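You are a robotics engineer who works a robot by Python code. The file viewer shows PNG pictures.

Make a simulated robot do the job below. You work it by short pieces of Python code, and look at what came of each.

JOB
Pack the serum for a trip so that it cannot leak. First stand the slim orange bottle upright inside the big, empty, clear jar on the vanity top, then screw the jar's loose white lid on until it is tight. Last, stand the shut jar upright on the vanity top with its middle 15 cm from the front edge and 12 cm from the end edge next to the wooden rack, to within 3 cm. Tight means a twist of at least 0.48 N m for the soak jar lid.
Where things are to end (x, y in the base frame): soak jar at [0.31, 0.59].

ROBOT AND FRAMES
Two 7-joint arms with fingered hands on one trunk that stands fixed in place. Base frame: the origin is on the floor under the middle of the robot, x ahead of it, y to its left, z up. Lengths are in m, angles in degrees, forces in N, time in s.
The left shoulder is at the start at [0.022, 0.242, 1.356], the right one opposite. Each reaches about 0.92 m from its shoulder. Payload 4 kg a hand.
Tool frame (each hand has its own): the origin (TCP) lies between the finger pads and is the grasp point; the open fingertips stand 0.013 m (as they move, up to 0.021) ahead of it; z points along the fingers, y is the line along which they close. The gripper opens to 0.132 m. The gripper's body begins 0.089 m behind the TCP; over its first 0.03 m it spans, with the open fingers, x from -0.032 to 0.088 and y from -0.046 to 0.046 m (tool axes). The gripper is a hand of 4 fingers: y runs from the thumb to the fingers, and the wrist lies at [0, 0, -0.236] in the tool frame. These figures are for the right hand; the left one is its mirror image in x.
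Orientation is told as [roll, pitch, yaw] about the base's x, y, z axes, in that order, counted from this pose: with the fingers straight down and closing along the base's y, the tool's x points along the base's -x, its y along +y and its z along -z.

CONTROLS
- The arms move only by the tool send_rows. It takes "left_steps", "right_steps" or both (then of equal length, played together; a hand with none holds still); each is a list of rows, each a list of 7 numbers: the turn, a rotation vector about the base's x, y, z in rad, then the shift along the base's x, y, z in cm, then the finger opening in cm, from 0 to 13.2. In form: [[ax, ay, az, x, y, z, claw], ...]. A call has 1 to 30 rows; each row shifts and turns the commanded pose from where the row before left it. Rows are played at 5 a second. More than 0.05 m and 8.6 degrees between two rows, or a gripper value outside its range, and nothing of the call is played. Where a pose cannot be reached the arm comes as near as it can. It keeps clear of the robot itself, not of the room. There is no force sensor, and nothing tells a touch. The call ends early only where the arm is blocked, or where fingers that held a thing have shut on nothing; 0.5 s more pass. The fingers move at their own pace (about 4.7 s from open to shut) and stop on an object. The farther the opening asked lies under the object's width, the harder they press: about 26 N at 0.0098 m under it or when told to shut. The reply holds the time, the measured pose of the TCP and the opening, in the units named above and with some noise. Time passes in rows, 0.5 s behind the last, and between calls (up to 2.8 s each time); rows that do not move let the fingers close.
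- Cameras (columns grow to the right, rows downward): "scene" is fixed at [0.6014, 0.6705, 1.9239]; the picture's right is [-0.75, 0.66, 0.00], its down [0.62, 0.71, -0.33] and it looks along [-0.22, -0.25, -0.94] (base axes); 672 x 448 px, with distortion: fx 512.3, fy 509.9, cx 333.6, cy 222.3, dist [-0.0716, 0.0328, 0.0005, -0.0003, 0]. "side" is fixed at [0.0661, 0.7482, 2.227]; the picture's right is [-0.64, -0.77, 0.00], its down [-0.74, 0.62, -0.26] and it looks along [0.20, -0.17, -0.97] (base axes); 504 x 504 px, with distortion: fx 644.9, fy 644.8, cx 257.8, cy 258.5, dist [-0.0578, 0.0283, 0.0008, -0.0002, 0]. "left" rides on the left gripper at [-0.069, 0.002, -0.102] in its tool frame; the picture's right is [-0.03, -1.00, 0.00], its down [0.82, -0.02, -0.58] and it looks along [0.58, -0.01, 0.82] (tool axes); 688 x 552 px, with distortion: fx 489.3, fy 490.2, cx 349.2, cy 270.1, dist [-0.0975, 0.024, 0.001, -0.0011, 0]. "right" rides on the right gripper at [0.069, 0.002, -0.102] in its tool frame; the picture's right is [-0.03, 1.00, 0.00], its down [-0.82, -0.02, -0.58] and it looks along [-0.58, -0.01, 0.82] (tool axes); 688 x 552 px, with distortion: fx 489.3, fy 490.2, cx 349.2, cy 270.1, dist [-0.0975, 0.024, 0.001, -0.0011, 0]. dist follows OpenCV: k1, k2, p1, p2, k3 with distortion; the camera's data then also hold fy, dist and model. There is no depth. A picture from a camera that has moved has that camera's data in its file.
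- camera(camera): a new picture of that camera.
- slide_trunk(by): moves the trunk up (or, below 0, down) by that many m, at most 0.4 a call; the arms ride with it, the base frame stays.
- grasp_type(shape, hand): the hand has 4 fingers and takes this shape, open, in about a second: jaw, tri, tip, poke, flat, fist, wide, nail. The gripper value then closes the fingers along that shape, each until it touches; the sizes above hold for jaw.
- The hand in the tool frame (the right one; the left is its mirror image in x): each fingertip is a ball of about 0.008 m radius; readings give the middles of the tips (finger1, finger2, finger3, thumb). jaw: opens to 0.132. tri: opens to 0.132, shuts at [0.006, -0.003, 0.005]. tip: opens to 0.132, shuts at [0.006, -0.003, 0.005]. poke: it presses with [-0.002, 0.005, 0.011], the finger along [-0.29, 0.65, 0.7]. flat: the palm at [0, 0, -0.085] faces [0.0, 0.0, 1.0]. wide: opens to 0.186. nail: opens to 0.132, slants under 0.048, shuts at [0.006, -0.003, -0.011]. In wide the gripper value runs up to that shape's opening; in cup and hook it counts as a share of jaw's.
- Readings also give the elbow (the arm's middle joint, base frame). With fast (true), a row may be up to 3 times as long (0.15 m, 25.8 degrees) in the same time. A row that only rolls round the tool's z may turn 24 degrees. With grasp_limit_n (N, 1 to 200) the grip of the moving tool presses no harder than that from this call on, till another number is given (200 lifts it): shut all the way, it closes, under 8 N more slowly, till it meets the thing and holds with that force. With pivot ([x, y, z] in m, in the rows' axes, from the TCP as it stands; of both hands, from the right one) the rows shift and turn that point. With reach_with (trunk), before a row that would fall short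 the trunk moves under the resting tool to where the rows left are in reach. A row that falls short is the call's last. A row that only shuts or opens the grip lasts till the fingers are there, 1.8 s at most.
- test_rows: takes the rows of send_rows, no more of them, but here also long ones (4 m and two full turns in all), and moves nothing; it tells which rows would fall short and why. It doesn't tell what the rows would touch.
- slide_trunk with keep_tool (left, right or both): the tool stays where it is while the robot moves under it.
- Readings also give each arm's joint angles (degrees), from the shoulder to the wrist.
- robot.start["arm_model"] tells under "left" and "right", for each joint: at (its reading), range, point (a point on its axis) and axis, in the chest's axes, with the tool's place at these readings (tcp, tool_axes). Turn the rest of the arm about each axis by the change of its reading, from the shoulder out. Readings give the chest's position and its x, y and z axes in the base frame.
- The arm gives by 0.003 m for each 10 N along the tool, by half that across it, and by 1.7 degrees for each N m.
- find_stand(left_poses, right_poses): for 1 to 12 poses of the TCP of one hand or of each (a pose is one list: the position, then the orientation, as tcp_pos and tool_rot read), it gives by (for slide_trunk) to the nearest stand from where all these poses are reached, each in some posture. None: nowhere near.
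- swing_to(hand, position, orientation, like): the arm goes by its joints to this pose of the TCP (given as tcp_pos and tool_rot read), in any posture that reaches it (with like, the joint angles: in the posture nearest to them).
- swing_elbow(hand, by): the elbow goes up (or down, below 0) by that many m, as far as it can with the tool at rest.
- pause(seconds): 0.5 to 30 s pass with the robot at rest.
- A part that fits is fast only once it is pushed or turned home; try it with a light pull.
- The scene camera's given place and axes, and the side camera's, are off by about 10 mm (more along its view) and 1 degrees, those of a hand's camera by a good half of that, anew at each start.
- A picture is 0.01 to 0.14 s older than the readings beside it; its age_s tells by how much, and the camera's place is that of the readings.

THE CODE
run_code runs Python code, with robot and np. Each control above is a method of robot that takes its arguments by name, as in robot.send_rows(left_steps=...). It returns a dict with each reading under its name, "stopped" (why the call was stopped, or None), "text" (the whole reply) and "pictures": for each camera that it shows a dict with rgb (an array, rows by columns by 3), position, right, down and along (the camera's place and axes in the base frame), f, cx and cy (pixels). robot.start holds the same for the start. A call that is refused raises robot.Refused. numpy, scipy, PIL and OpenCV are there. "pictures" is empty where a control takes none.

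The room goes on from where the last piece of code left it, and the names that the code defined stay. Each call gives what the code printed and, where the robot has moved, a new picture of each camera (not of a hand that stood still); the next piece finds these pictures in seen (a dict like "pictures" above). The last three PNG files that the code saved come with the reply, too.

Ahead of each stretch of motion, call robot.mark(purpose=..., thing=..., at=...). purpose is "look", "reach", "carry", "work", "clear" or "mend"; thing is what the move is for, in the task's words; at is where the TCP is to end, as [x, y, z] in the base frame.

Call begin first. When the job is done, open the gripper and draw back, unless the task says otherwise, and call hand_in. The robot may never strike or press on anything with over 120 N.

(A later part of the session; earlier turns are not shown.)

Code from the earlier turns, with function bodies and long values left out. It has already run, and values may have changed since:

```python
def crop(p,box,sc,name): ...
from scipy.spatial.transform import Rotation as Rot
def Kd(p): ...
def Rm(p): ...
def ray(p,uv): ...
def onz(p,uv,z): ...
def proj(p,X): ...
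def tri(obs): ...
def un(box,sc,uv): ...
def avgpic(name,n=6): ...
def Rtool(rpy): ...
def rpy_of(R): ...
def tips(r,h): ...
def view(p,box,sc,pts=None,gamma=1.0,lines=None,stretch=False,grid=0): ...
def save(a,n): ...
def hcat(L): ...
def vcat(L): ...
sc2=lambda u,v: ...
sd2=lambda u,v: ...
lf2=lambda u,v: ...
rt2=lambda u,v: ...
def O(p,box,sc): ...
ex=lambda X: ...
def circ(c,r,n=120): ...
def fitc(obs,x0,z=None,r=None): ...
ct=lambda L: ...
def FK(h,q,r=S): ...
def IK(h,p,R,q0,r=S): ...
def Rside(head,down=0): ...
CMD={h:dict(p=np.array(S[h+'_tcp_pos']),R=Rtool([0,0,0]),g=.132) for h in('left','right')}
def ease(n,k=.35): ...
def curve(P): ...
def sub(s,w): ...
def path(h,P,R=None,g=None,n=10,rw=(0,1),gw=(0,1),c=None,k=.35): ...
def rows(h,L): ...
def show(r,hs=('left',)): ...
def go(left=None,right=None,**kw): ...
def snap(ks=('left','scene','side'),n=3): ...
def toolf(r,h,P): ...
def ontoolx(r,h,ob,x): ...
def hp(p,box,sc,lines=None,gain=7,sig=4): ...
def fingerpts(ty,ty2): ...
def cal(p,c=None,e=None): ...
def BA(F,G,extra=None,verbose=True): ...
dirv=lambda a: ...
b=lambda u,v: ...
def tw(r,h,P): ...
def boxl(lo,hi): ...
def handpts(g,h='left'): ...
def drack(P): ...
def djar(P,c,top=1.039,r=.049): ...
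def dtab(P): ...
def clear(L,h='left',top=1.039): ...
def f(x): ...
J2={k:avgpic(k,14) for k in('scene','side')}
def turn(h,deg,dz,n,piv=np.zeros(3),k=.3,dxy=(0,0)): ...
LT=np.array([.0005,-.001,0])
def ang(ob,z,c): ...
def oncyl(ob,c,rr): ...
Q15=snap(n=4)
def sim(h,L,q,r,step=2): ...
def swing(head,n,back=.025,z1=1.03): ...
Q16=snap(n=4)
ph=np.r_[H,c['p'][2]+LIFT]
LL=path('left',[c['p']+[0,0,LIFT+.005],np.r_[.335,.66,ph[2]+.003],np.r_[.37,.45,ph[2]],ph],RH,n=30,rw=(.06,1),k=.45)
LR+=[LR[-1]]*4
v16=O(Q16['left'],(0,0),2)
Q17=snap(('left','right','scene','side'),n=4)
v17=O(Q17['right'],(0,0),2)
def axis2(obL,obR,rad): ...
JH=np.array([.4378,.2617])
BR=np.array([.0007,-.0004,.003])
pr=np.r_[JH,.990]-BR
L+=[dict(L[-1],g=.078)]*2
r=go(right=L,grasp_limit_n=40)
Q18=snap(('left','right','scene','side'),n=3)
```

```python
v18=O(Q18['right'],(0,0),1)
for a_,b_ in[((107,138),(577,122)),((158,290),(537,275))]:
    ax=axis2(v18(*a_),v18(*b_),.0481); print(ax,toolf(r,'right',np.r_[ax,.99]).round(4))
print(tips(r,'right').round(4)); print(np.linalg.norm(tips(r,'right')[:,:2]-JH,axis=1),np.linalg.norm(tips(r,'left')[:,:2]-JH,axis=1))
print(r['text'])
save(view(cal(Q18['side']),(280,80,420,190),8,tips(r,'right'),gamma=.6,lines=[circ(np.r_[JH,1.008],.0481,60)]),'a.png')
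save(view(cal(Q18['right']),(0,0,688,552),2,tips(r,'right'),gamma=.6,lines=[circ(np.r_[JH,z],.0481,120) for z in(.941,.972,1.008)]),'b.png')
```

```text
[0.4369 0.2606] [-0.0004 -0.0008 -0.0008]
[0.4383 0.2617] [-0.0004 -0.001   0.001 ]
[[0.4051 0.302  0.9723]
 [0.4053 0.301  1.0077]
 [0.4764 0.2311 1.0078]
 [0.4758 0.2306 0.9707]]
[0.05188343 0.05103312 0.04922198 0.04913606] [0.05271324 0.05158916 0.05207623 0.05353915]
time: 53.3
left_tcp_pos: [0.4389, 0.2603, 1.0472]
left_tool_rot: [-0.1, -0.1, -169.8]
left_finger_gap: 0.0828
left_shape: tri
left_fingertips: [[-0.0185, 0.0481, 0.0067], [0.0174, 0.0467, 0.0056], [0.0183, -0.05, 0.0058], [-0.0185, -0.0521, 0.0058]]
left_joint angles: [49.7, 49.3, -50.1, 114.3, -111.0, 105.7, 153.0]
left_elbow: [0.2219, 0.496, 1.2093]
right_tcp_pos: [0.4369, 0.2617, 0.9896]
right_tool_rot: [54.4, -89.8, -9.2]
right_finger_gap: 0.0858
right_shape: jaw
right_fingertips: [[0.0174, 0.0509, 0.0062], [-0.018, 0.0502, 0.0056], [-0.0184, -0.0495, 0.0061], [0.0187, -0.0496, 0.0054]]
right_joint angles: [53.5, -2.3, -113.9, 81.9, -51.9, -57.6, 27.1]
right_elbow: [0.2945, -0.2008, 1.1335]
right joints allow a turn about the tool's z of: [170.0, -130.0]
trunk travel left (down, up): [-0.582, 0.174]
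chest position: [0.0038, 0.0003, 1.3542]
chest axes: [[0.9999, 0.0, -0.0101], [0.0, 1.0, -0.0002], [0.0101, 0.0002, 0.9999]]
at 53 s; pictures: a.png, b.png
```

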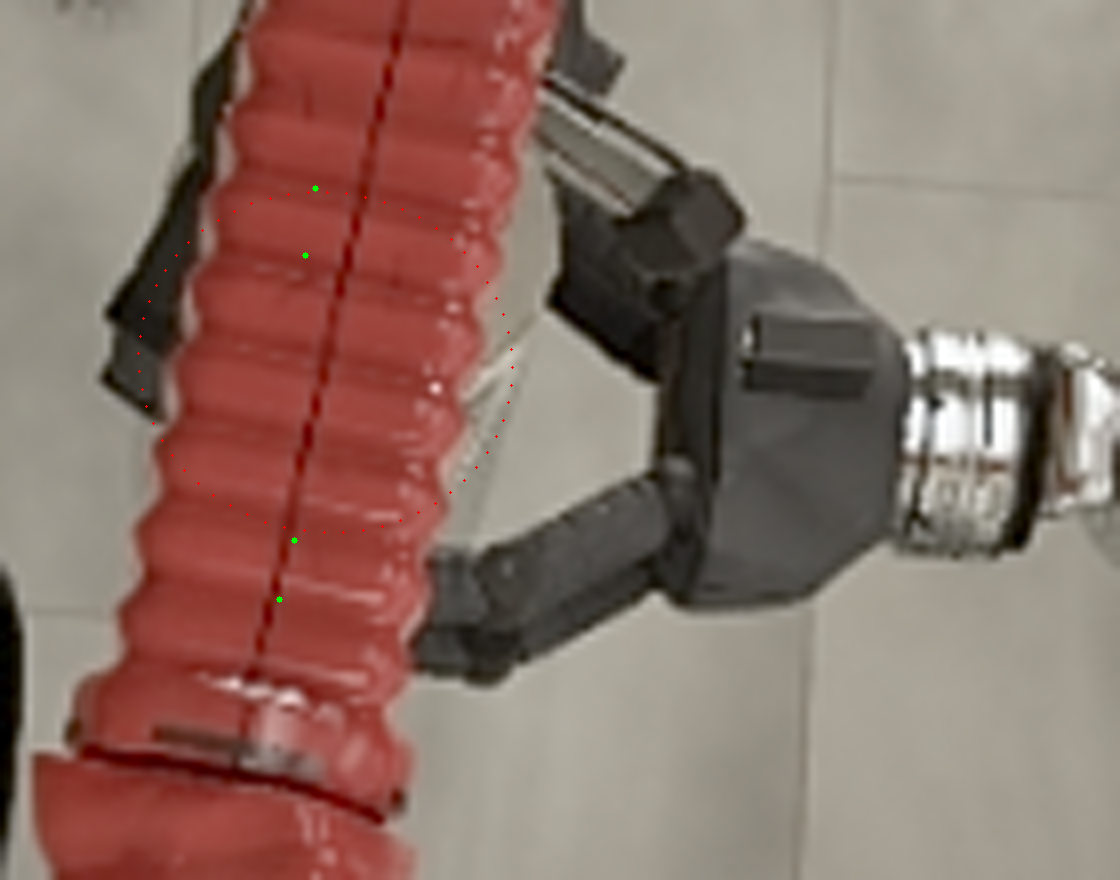

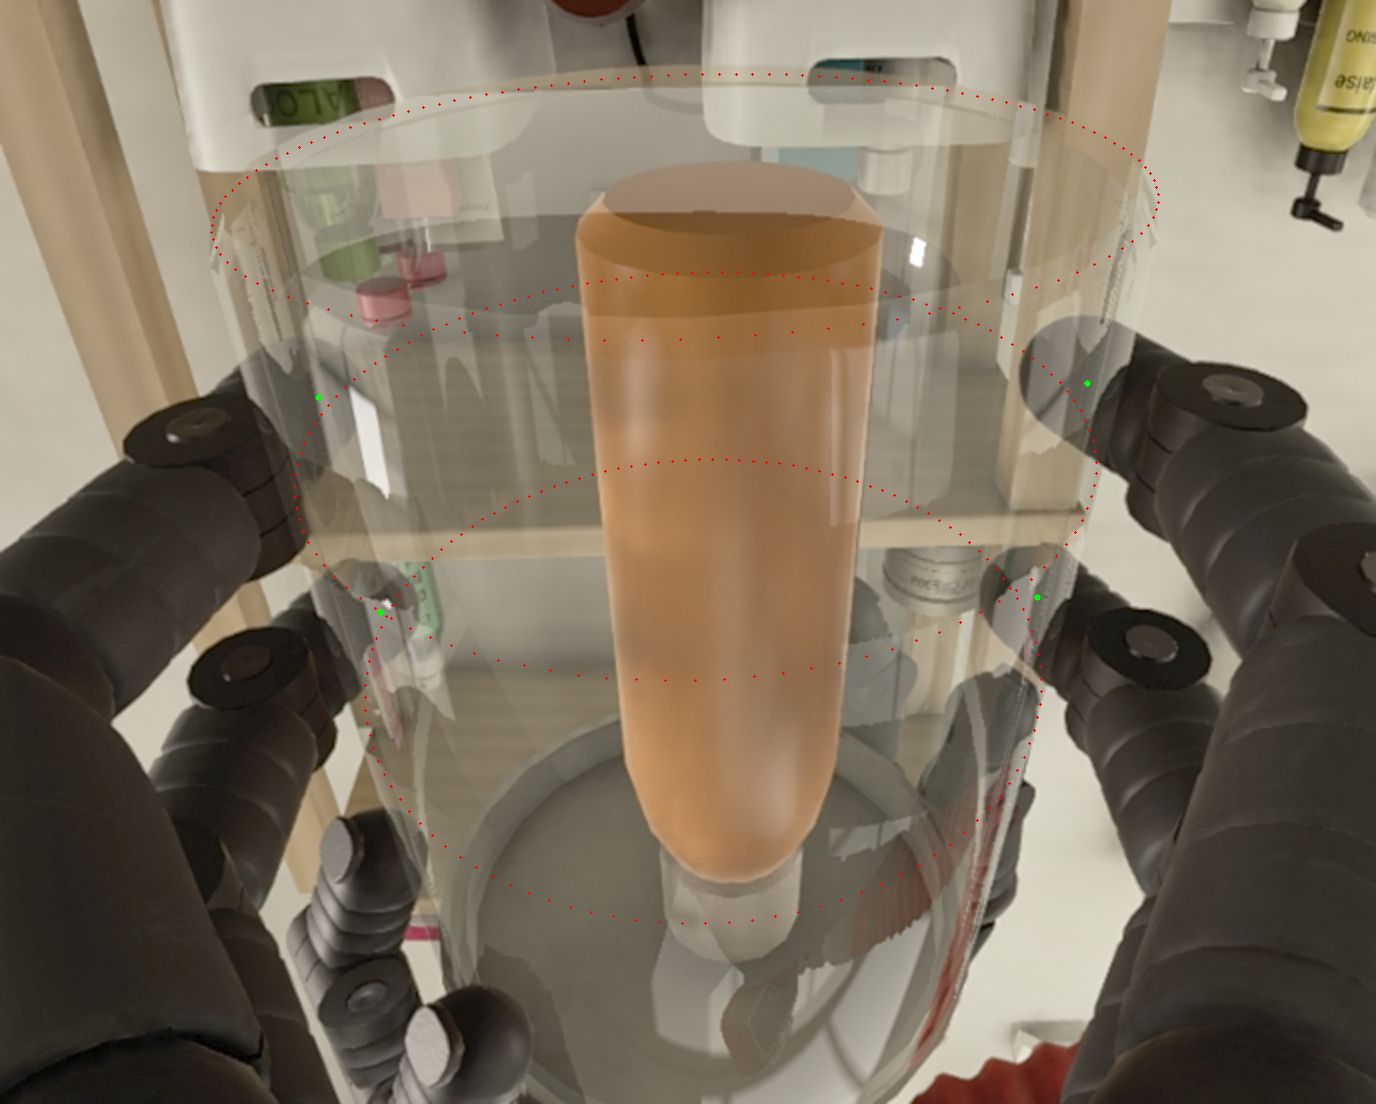

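```python
c=CMD['left']; pl=c['p']+[0,0,.0335]
robot.mark(purpose='reach',thing='white lid',at=pl.tolist())
L=[dict(c,g=.084),dict(c,g=.089),dict(c,g=.094),dict(c,g=.099),dict(c,g=.104)]
L+=path('left',[pl],Rtool([0,0,198]),g=.106,n=6,c=L[-1])
print(robot.test_rows(left_steps=rows('left',L))['text'])
r=go(left=L); show(r,('right',))
Q19=snap(('left','right'),n=3); r19=r
save(vcat([hp(Q15['left'],(60,0,630,400),1.6,gain=5,sig=5),hp(Q19['left'],(60,0,630,400),1.6,gain=5,sig=5)]),'a.png')
```

```text
every row is in reach
left fingertips at the last pose, as now bent (base frame): [[0.436, 0.208, 1.076], [0.47, 0.221, 1.077], [0.44, 0.313, 1.077], [0.404, 0.303, 1.076]]
t 56.7 stopped None chest [0.0039, 0.0003, 1.3546]
left [0.4393, 0.2583, 1.0815] [-0.1, -0.2, -161.9] gap 0.1065 q [58.1, 51.4, -55.6, 114.9, -104.8, 105.2, 163.6] elbow [0.2355, 0.502, 1.2429]
  err mm [-0.7 -1.7  1. ] deg [0.03 0.22 0.1 ] tips [[-0.0183, 0.0603, 0.0059], [0.0183, 0.0608, 0.0063], [0.0179, -0.0615, 0.0062], [-0.0178, -0.0607, 0.0057]]
t 56.7 stopped None chest [0.0039, 0.0003, 1.3546]
right [0.4375, 0.2628, 0.9884] [56.1, -89.8, -10.9] gap 0.0859 q [53.4, -2.4, -113.9, 81.7, -52.1, -57.7, 27.2] elbow [0.2917, -0.2011, 1.1329]
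  err mm [0.4 0.7 1.4] deg [0.04 0.2  0.2 ] tips [[0.0174, 0.0509, 0.0062], [-0.018, 0.0502, 0.0056], [-0.0184, -0.0495, 0.0061], [0.0198, -0.0498, 0.0048]]
at 57 s; pictures: scene, left, side, a.png
```

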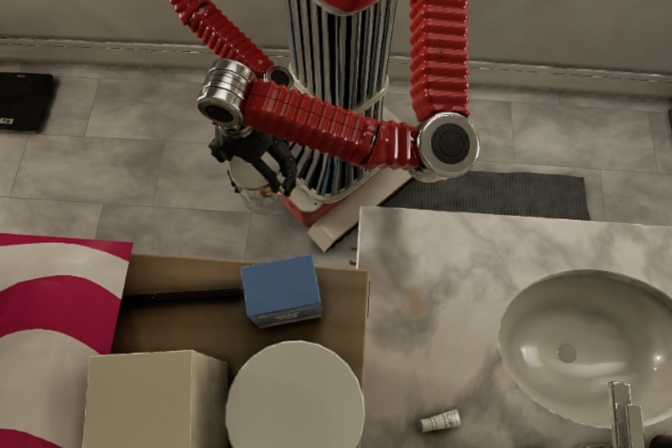

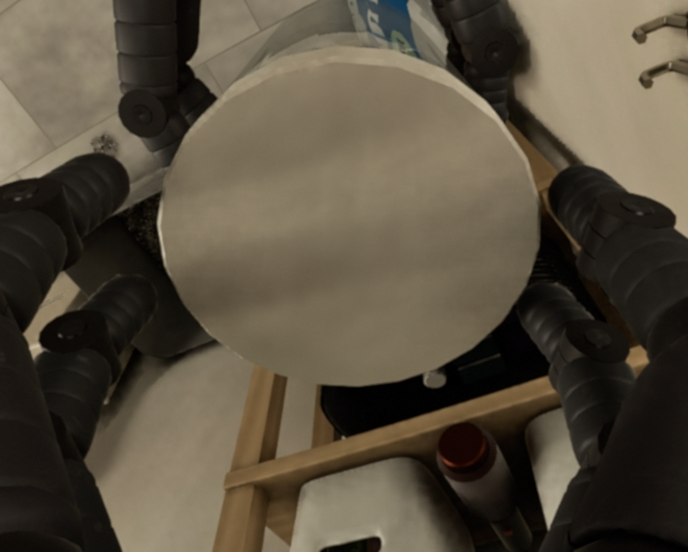

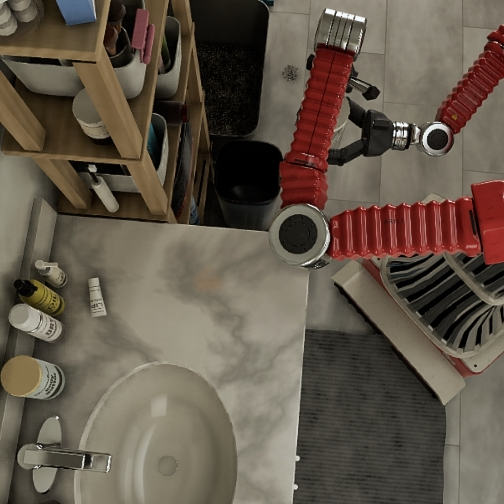

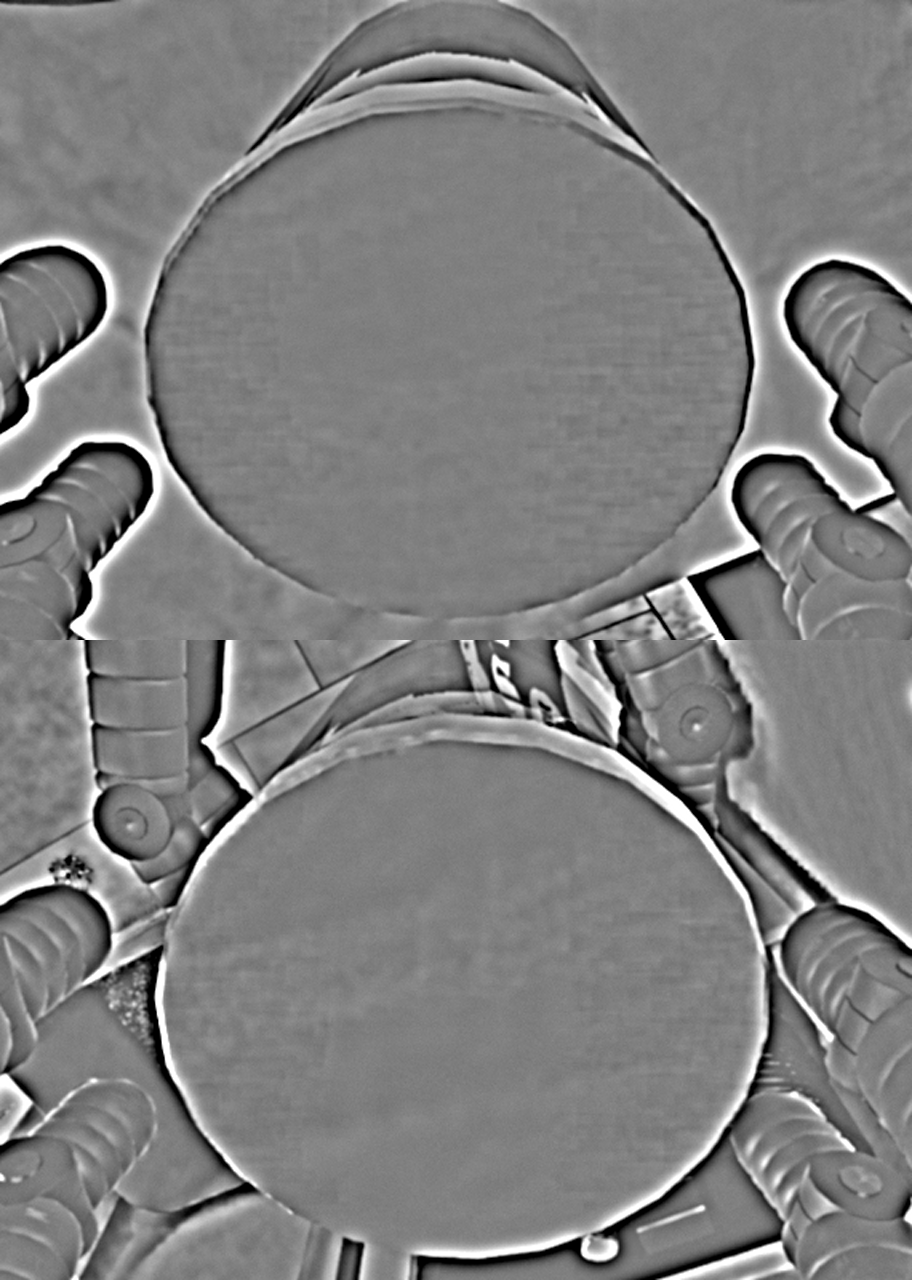

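```python
c=CMD['left']; p=c['p']+.0021*dirv(108)
robot.mark(purpose='work',thing='white lid',at=(p+[0,0,-.004]).tolist())
L=[dict(c,p=p,g=.101),dict(c,p=p,g=.079)]
CMD['left']=L[-1]; L+=turn('left',-170,-.003,16,LT,k=.2); CMD['left']=c
print(robot.test_rows(left_steps=rows('left',L))['text'])
r=go(left=L,grasp_limit_n=20); show(r,('right',))
Q20=snap(('left','right'),n=3); r20=r
save(hcat([view(Q19['right'],(0,0,688,552),1,gamma=.6)[::-1,::-1],view(Q20['right'],(0,0,688,552),1,gamma=.6)[::-1,::-1]]),'a.png')
save(vcat([hp(Q19['right'],(140,330,540,552),3,gain=7)[::-1,::-1],hp(Q20['right'],(140,330,540,552),3,gain=7)[::-1,::-1]]),'b.png')
```

```text
every row is in reach
left fingertips at the last pose, as now bent (base frame): [[0.426, 0.325, 1.073], [0.394, 0.308, 1.073], [0.451, 0.201, 1.073], [0.482, 0.218, 1.073]]
t 61.5 stopped None chest [0.0038, 0.0004, 1.3546]
left [0.4376, 0.263, 1.0792] [0.1, 0.2, 27.7] gap 0.0831 q [64.7, 54.6, -64.6, 115.1, -101.6, 99.7, -6.1] elbow [0.2337, 0.5156, 1.2703]
  err mm [-1.9 -1.2  1.7] deg [-0.01  0.22 -0.3 ] tips [[-0.0179, 0.0494, 0.0048], [0.0177, 0.0501, 0.0055], [0.0185, -0.0479, 0.0049], [-0.0177, -0.0512, 0.0046]]
t 61.5 stopped None chest [0.0038, 0.0004, 1.3546]
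right [0.4375, 0.2637, 0.9887] [-8.7, -89.5, 53.4] gap 0.0864 q [53.4, -2.5, -113.8, 81.7, -51.2, -57.8, 26.3] elbow [0.2966, -0.1979, 1.1345]
  err mm [0.4 1.6 1.7] deg [-0.4  0.3 -0.3] tips [[0.0174, 0.0509, 0.0062], [-0.018, 0.0502, 0.0056], [-0.0184, -0.0495, 0.0061], [0.0182, -0.0499, 0.0054]]
at 61 s; pictures: scene, right, left, side, a.png, b.png
```

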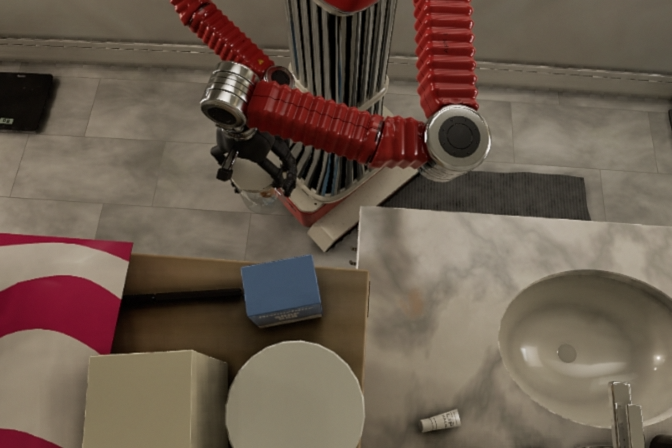

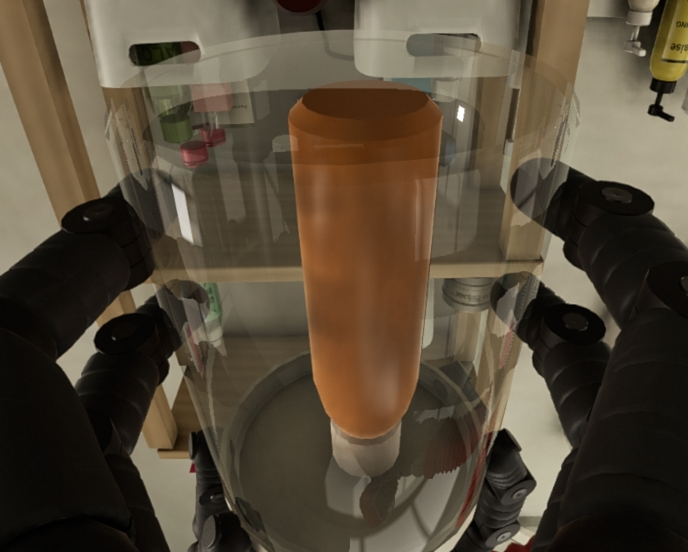

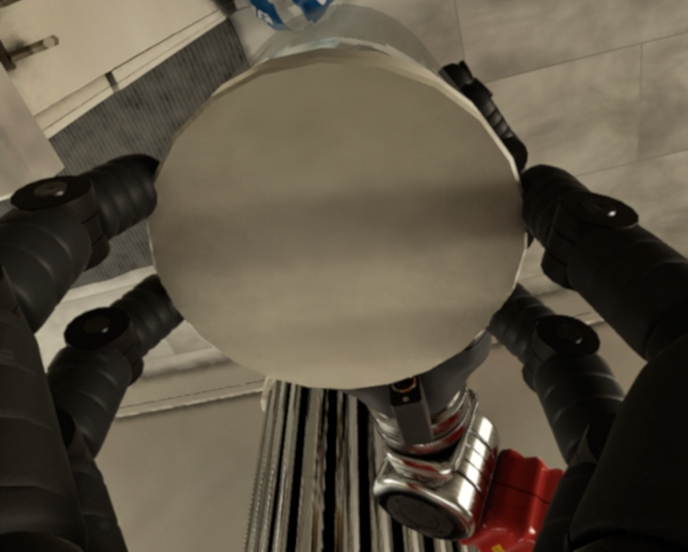

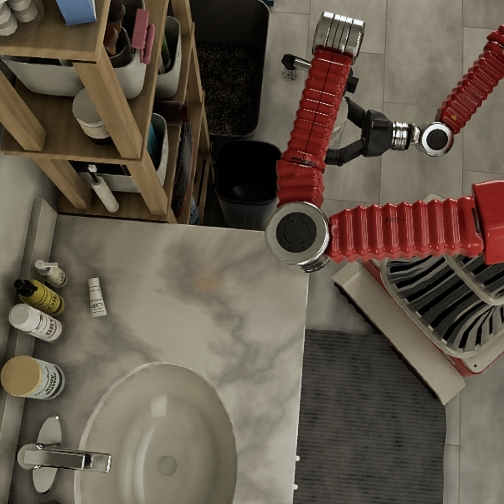

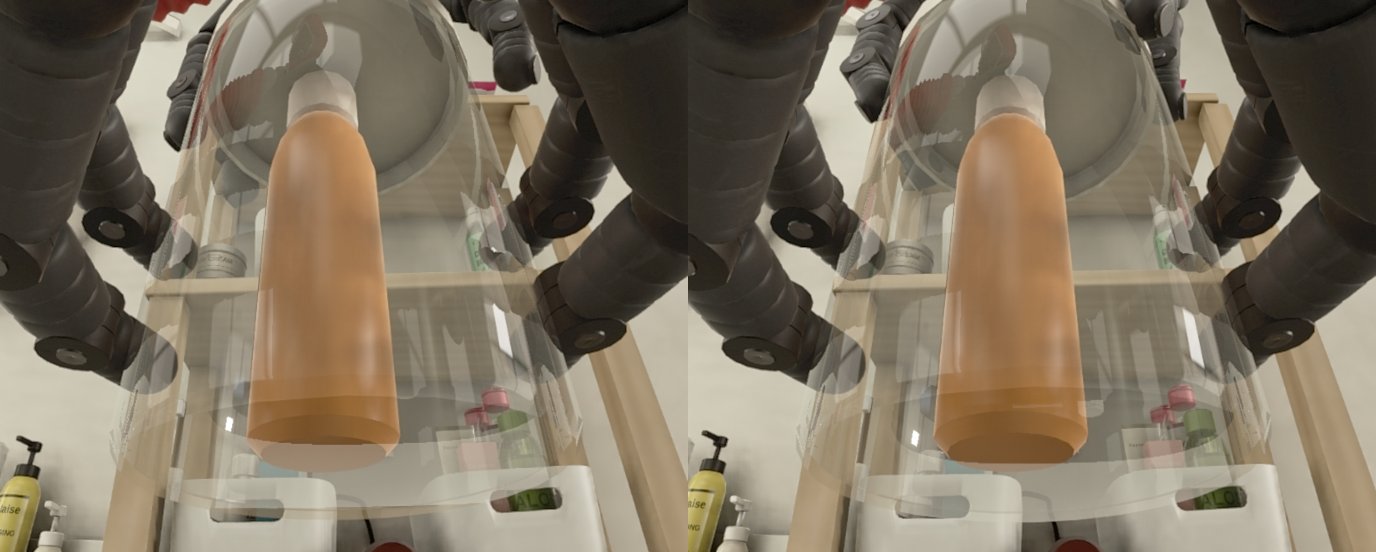

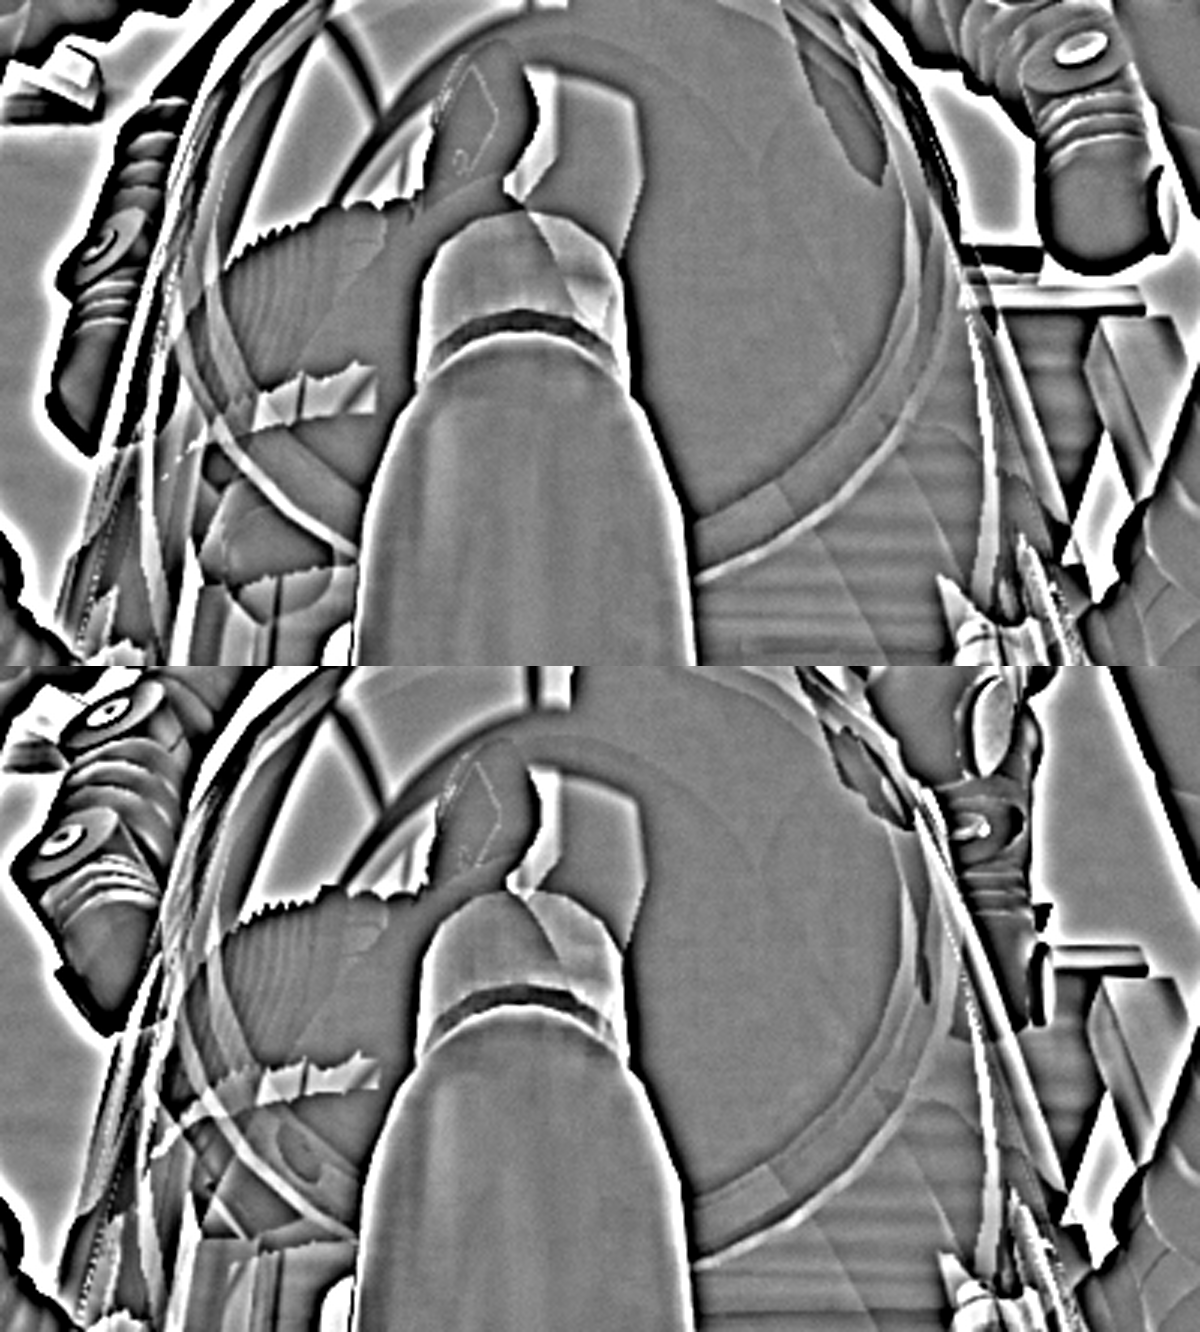

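```python
import io, contextlib
def errs(r,h): return (np.array(r[h+'_tcp_pos'])-CMD[h]['p'])*1000,np.degrees(Rot.from_matrix(Rtool(r[h+'_tool_rot'])@CMD[h]['R'].T).as_rotvec())
TOT=230
def stroke(deg,n,dxy=(0,0),pitch=.005,**kw):
    global TOT
    with contextlib.redirect_stdout(io.StringIO()): r=go(left=turn('left',-deg,-pitch*deg/360,n,k=.2,dxy=dxy),**kw)
    TOT+=deg; (pl,al),(pr,ar)=errs(r,'left'),errs(r,'right')
    print(TOT,r['stopped'],'j7',r['left_joint angles'][6],'L',pl.round(1),al.round(2),r['left_finger_gap'],'R',pr.round(1),ar.round(2),r['right_finger_gap'])
    return r,al[2],ar[2]
for i in range(5):
    r,a_,b_=stroke(32,3,dxy=(-.0003,-.0005) if i==0 else (0,0))
    if r['stopped'] or a_>.45 or b_<-.9: break
show(r,('left','right'))
Q21=snap(('left','right'),n=3); r21=r
save(vcat([hp(Q20['left'],(60,0,630,400),1.6,gain=5,sig=5),hp(Q21['left'],(60,0,630,400),1.6,gain=5,sig=5)]),'a.png')
save(vcat([hp(Q20['right'],(140,330,540,552),3,gain=7)[::-1,::-1],hp(Q21['right'],(140,330,540,552),3,gain=7)[::-1,::-1]]),'b.png')
```

```text
262 None j7 -37.0 L [-1.9  0.8  1.3] [-0.29  0.22  0.7 ] 0.0831 R [0.4 1.5 1.6] [-0.4  0.3 -1. ] 0.0864
t 62.6 stopped None chest [0.0037, 0.0004, 1.3544]
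left [0.4373, 0.2645, 1.0784] [-0.3, 0.2, -3.3] gap 0.0831 q [66.6, 55.5, -67.0, 115.1, -100.6, 98.0, -37.0] elbow [0.2337, 0.518, 1.2785]
  err mm [-1.9  0.8  1.3] deg [-0.29  0.22  0.7 ] tips [[-0.0183, 0.0493, 0.0052], [0.0177, 0.0501, 0.0055], [0.0188, -0.0486, 0.0051], [-0.0177, -0.0512, 0.0046]]
right [0.4375, 0.2636, 0.9886] [-8.5, -89.5, 52.5] gap 0.0864 q [53.0, -2.8, -113.6, 81.6, -50.9, -58.6, 25.7] elbow [0.2938, -0.1987, 1.1348]
  err mm [0.4 1.5 1.6] deg [-0.4  0.3 -1. ] tips [[0.0174, 0.0509, 0.0062], [-0.018, 0.0502, 0.0056], [-0.0184, -0.0495, 0.0061], [0.0182, -0.0499, 0.0054]]
at 63 s; pictures: scene, left, side, a.png, b.png
```

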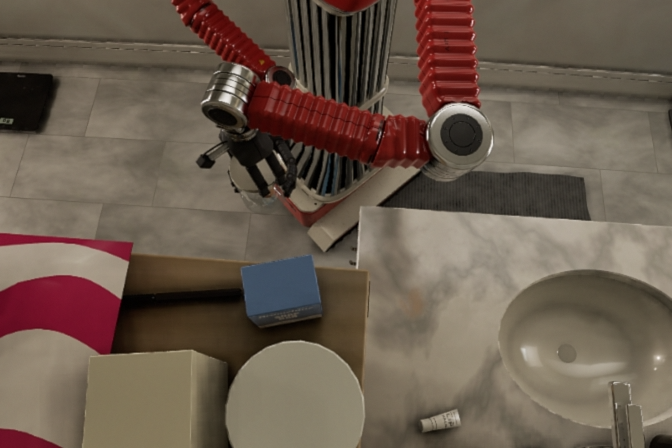

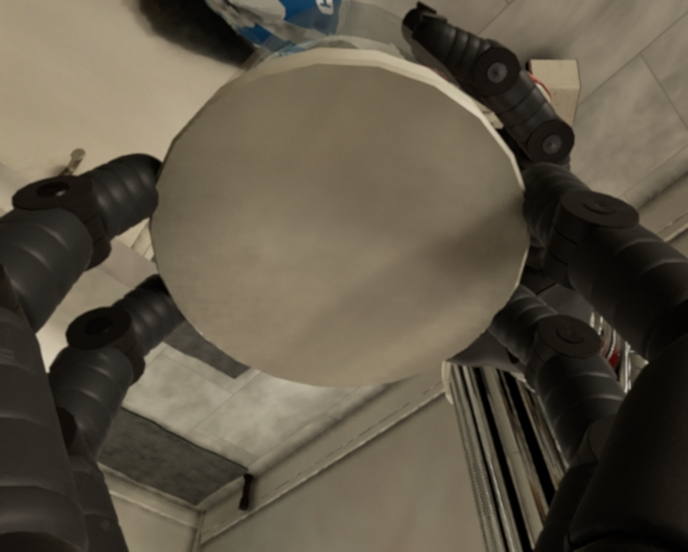

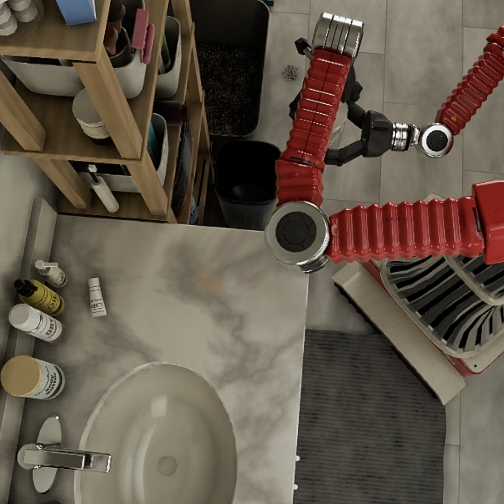

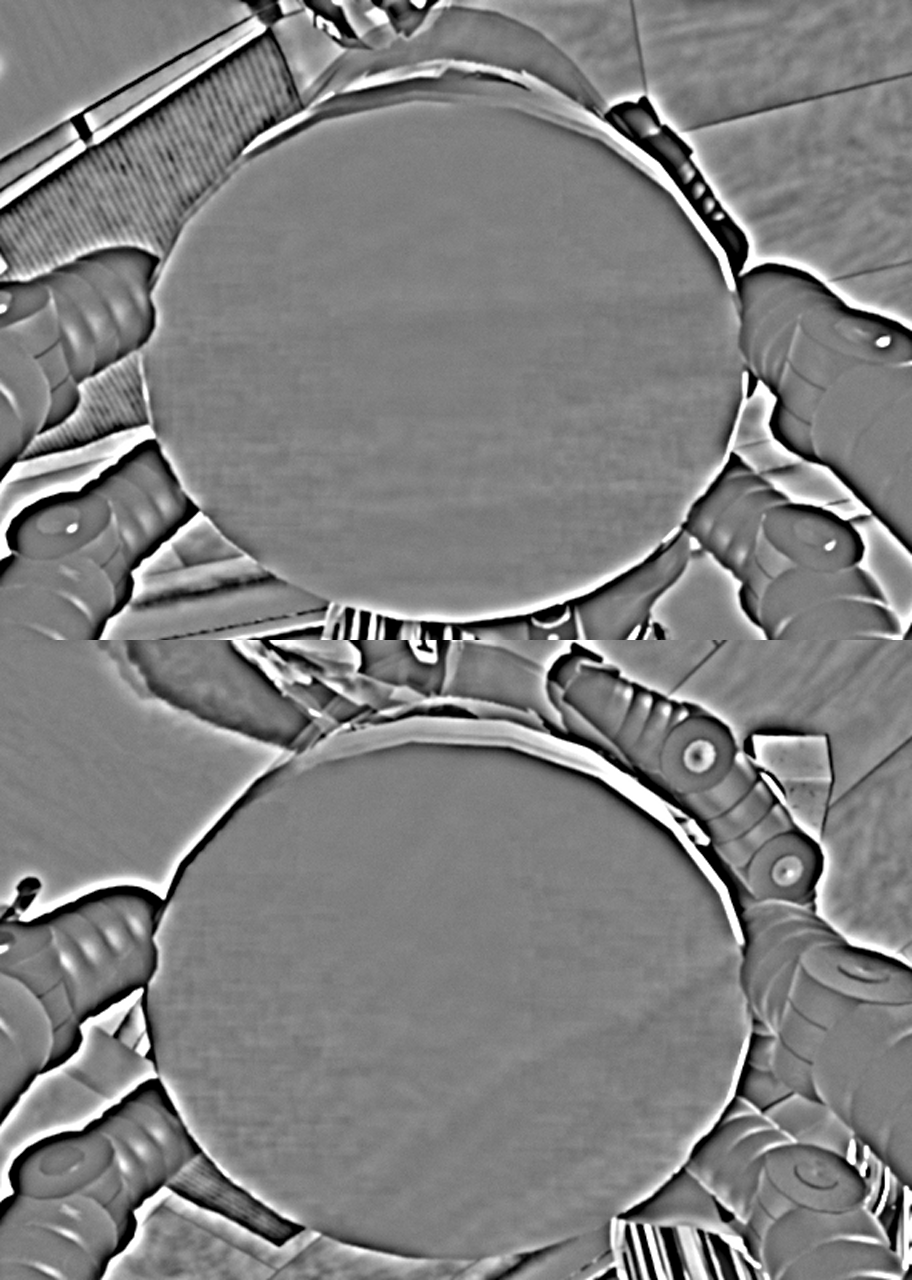

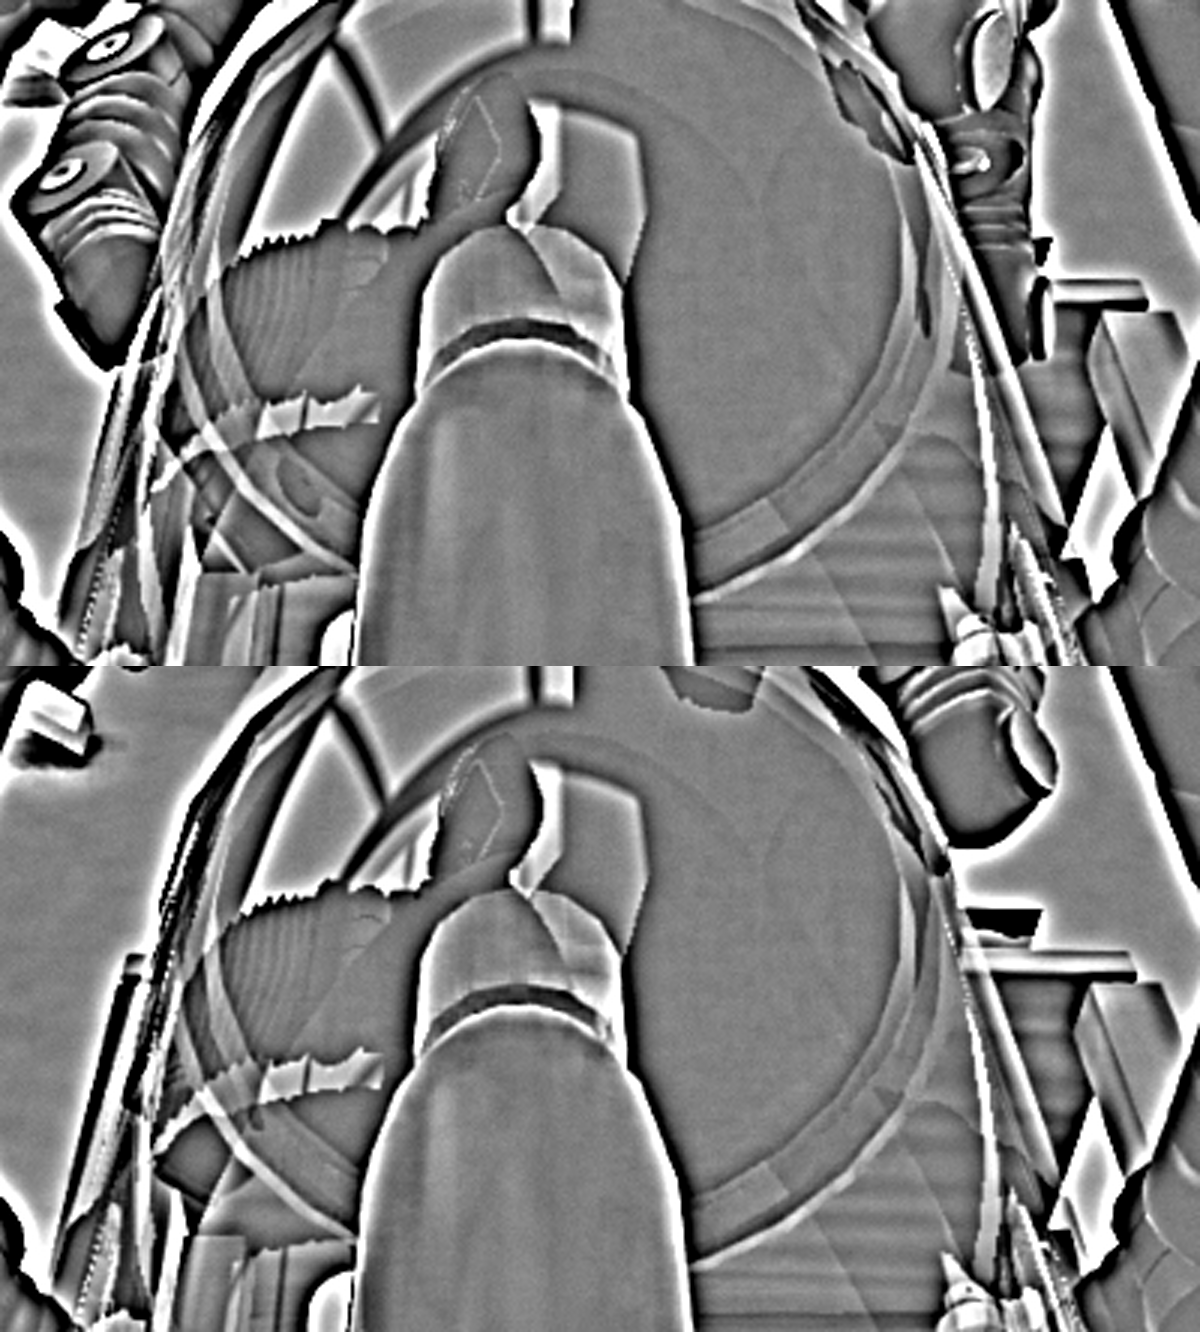

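```python
r,a_,b_=stroke(12,3)
show(r,('left','right'))
Q22=snap(('left','right'),n=3); r22=r
save(vcat([hp(Q21['left'],(60,0,630,400),1.6,gain=5,sig=5),hp(Q22['left'],(60,0,630,400),1.6,gain=5,sig=5)]),'a.png')
save(hcat([view(Q21['right'],(0,0,688,552),1,gamma=.6)[::-1,::-1],view(Q22['right'],(0,0,688,552),1,gamma=.6)[::-1,::-1]]),'b.png')
```

```text
274 None j7 -48.0 L [-1.9  0.5  1.3] [-0.07  0.12  1.6 ] 0.0829 R [0.9 1.2 1.6] [-0.36  0.35 -1.5 ] 0.0862
t 63.7 stopped None chest [0.0038, 0.0004, 1.3544]
left [0.4373, 0.2642, 1.0782] [-0.1, 0.1, -14.4] gap 0.0829 q [66.9, 55.5, -67.5, 115.3, -100.7, 97.8, -48.0] elbow [0.2329, 0.519, 1.2762]
  err mm [-1.9  0.5  1.3] deg [-0.07  0.12  1.6 ] tips [[-0.0183, 0.0493, 0.0052], [0.0182, 0.0493, 0.0066], [0.0188, -0.0486, 0.0051], [-0.0189, -0.0512, 0.0052]]
right [0.438, 0.2633, 0.9886] [-1.9, -89.5, 45.4] gap 0.0862 q [52.8, -3.0, -113.4, 81.4, -50.7, -59.1, 25.5] elbow [0.2933, -0.194, 1.1315]
  err mm [0.9 1.2 1.6] deg [-0.36  0.35 -1.5 ] tips [[0.0174, 0.0509, 0.0062], [-0.018, 0.0502, 0.0056], [-0.0184, -0.0495, 0.0061], [0.0182, -0.0499, 0.0054]]
at 64 s; pictures: scene, right, left, side, a.png, b.png
```

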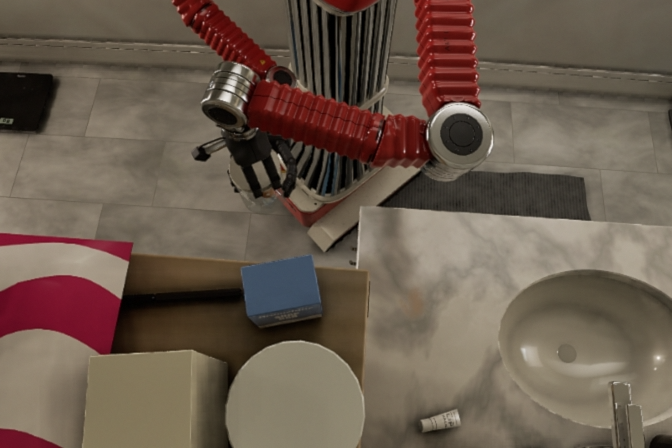

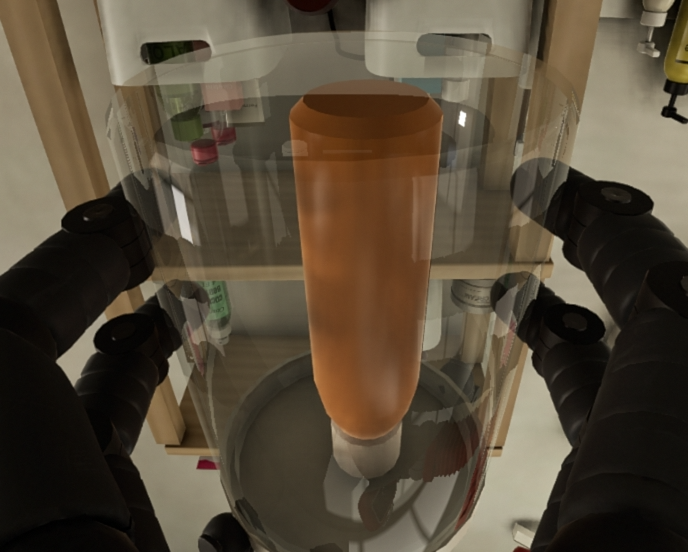

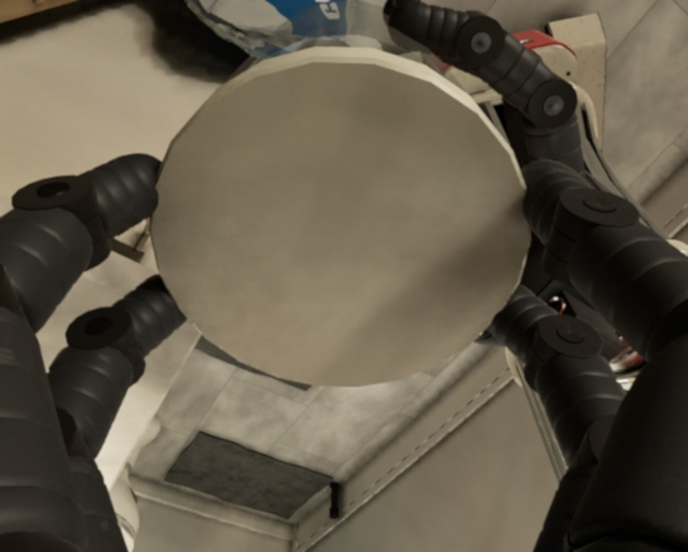

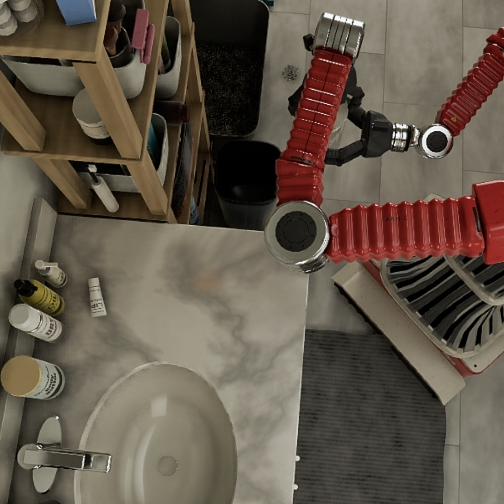

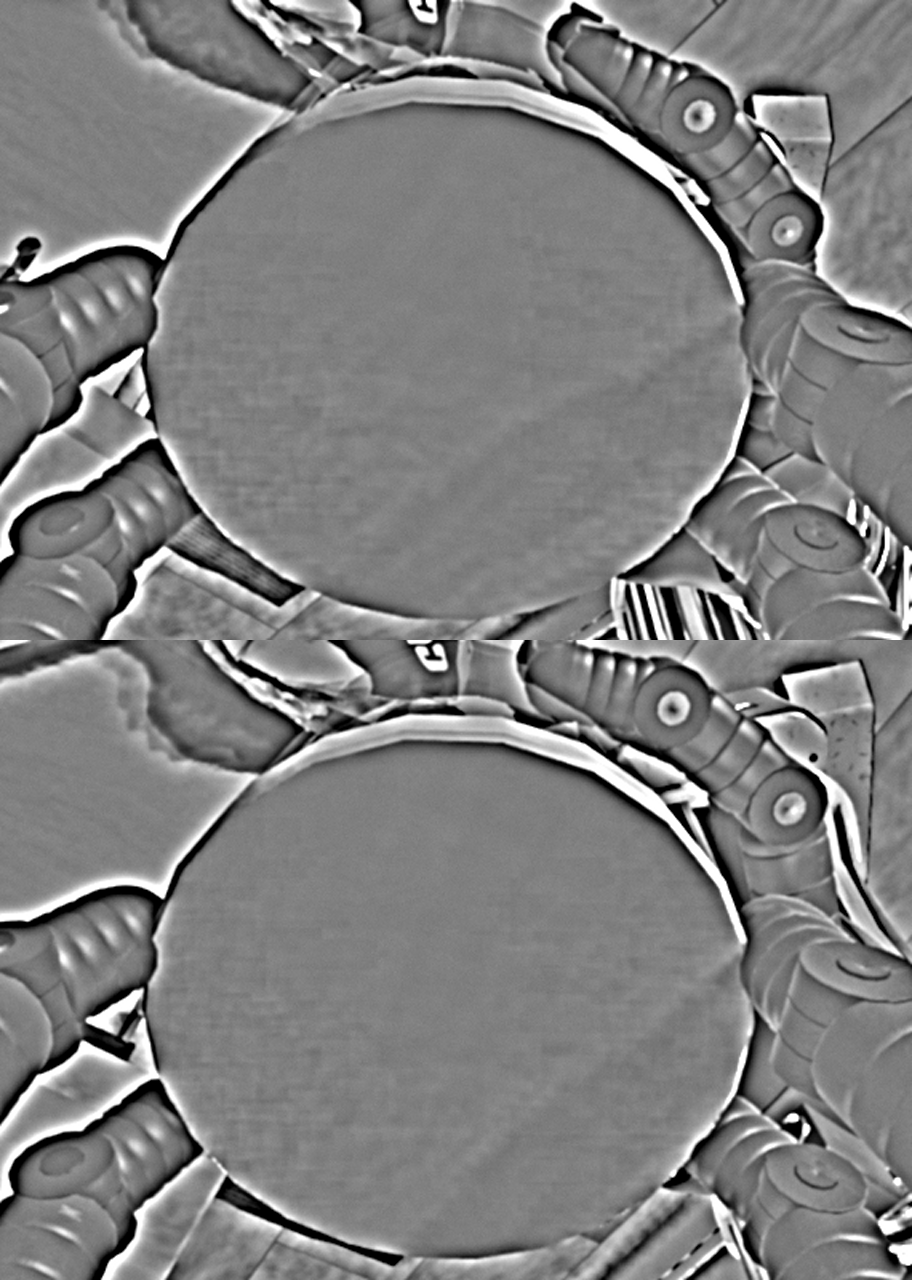

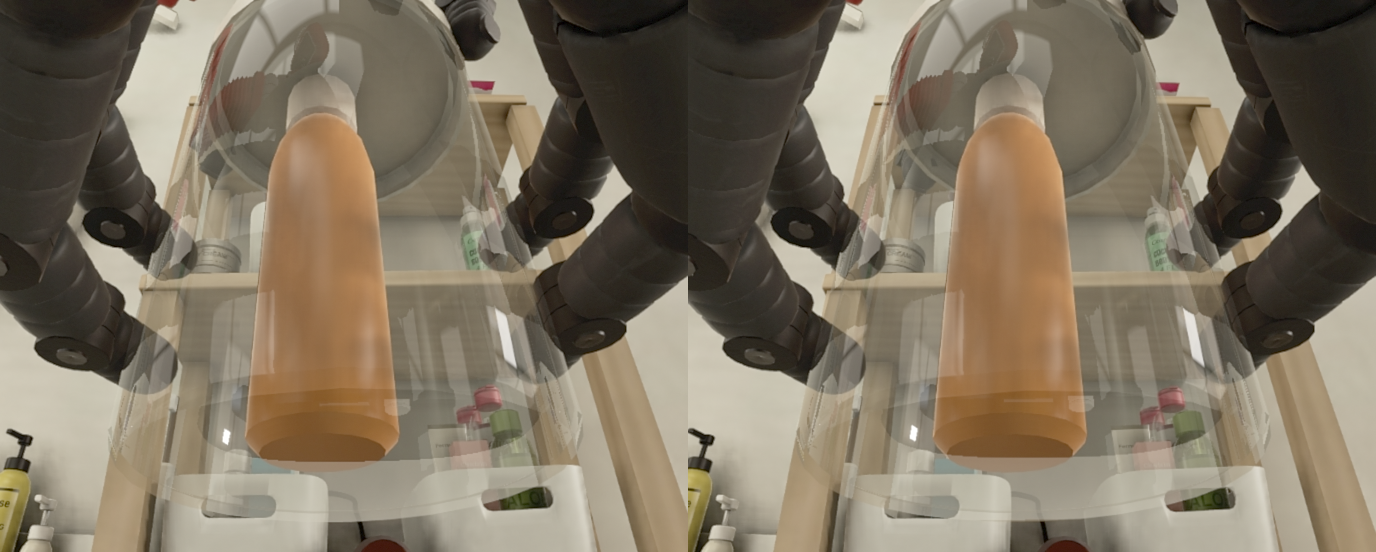

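```python
robot.mark(purpose='work',thing='white lid',at=(CMD['left']['p']+[0,0,.004]).tolist())
r=go(left=turn('left',2.5,.004,3),grasp_limit_n=26); show(r,('right',))
Q23=snap(('left','right'),n=3); r23=r
save(vcat([hp(Q22['left'],(60,0,630,400),1.6,gain=5,sig=5),hp(Q23['left'],(60,0,630,400),1.6,gain=5,sig=5)]),'a.png')
save(vcat([hp(Q22['right'],(140,330,540,552),3,gain=7)[::-1,::-1],hp(Q23['right'],(140,330,540,552),3,gain=7)[::-1,::-1]]),'b.png')
```

```text
t 64.8 stopped None chest [0.0038, 0.0002, 1.3544]
left [0.4373, 0.264, 1.0792] [0.0, 0.1, -12.7] gap 0.0829 q [67.1, 55.3, -67.4, 115.3, -100.7, 98.3, -46.1] elbow [0.2345, 0.5181, 1.2736]
  err mm [-1.9  0.3 -1.7] deg [0.02 0.1  0.8 ] tips [[-0.0183, 0.0493, 0.0052], [0.0184, 0.0491, 0.0045], [0.0188, -0.0486, 0.0051], [-0.0189, -0.0512, 0.0052]]
t 64.8 stopped None chest [0.0038, 0.0002, 1.3544]
right [0.4391, 0.2611, 0.9889] [34.4, -89.5, 9.6] gap 0.0862 q [53.0, -2.7, -113.5, 81.7, -51.0, -58.6, 26.0] elbow [0.2963, -0.1964, 1.1304]
  err mm [ 2.  -1.   1.9] deg [-0.09  0.49 -1.  ] tips [[0.0174, 0.0509, 0.0062], [-0.018, 0.0502, 0.0056], [-0.0184, -0.0495, 0.0061], [0.0182, -0.0499, 0.0054]]
at 65 s; pictures: scene, right, side, a.png, b.png
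```

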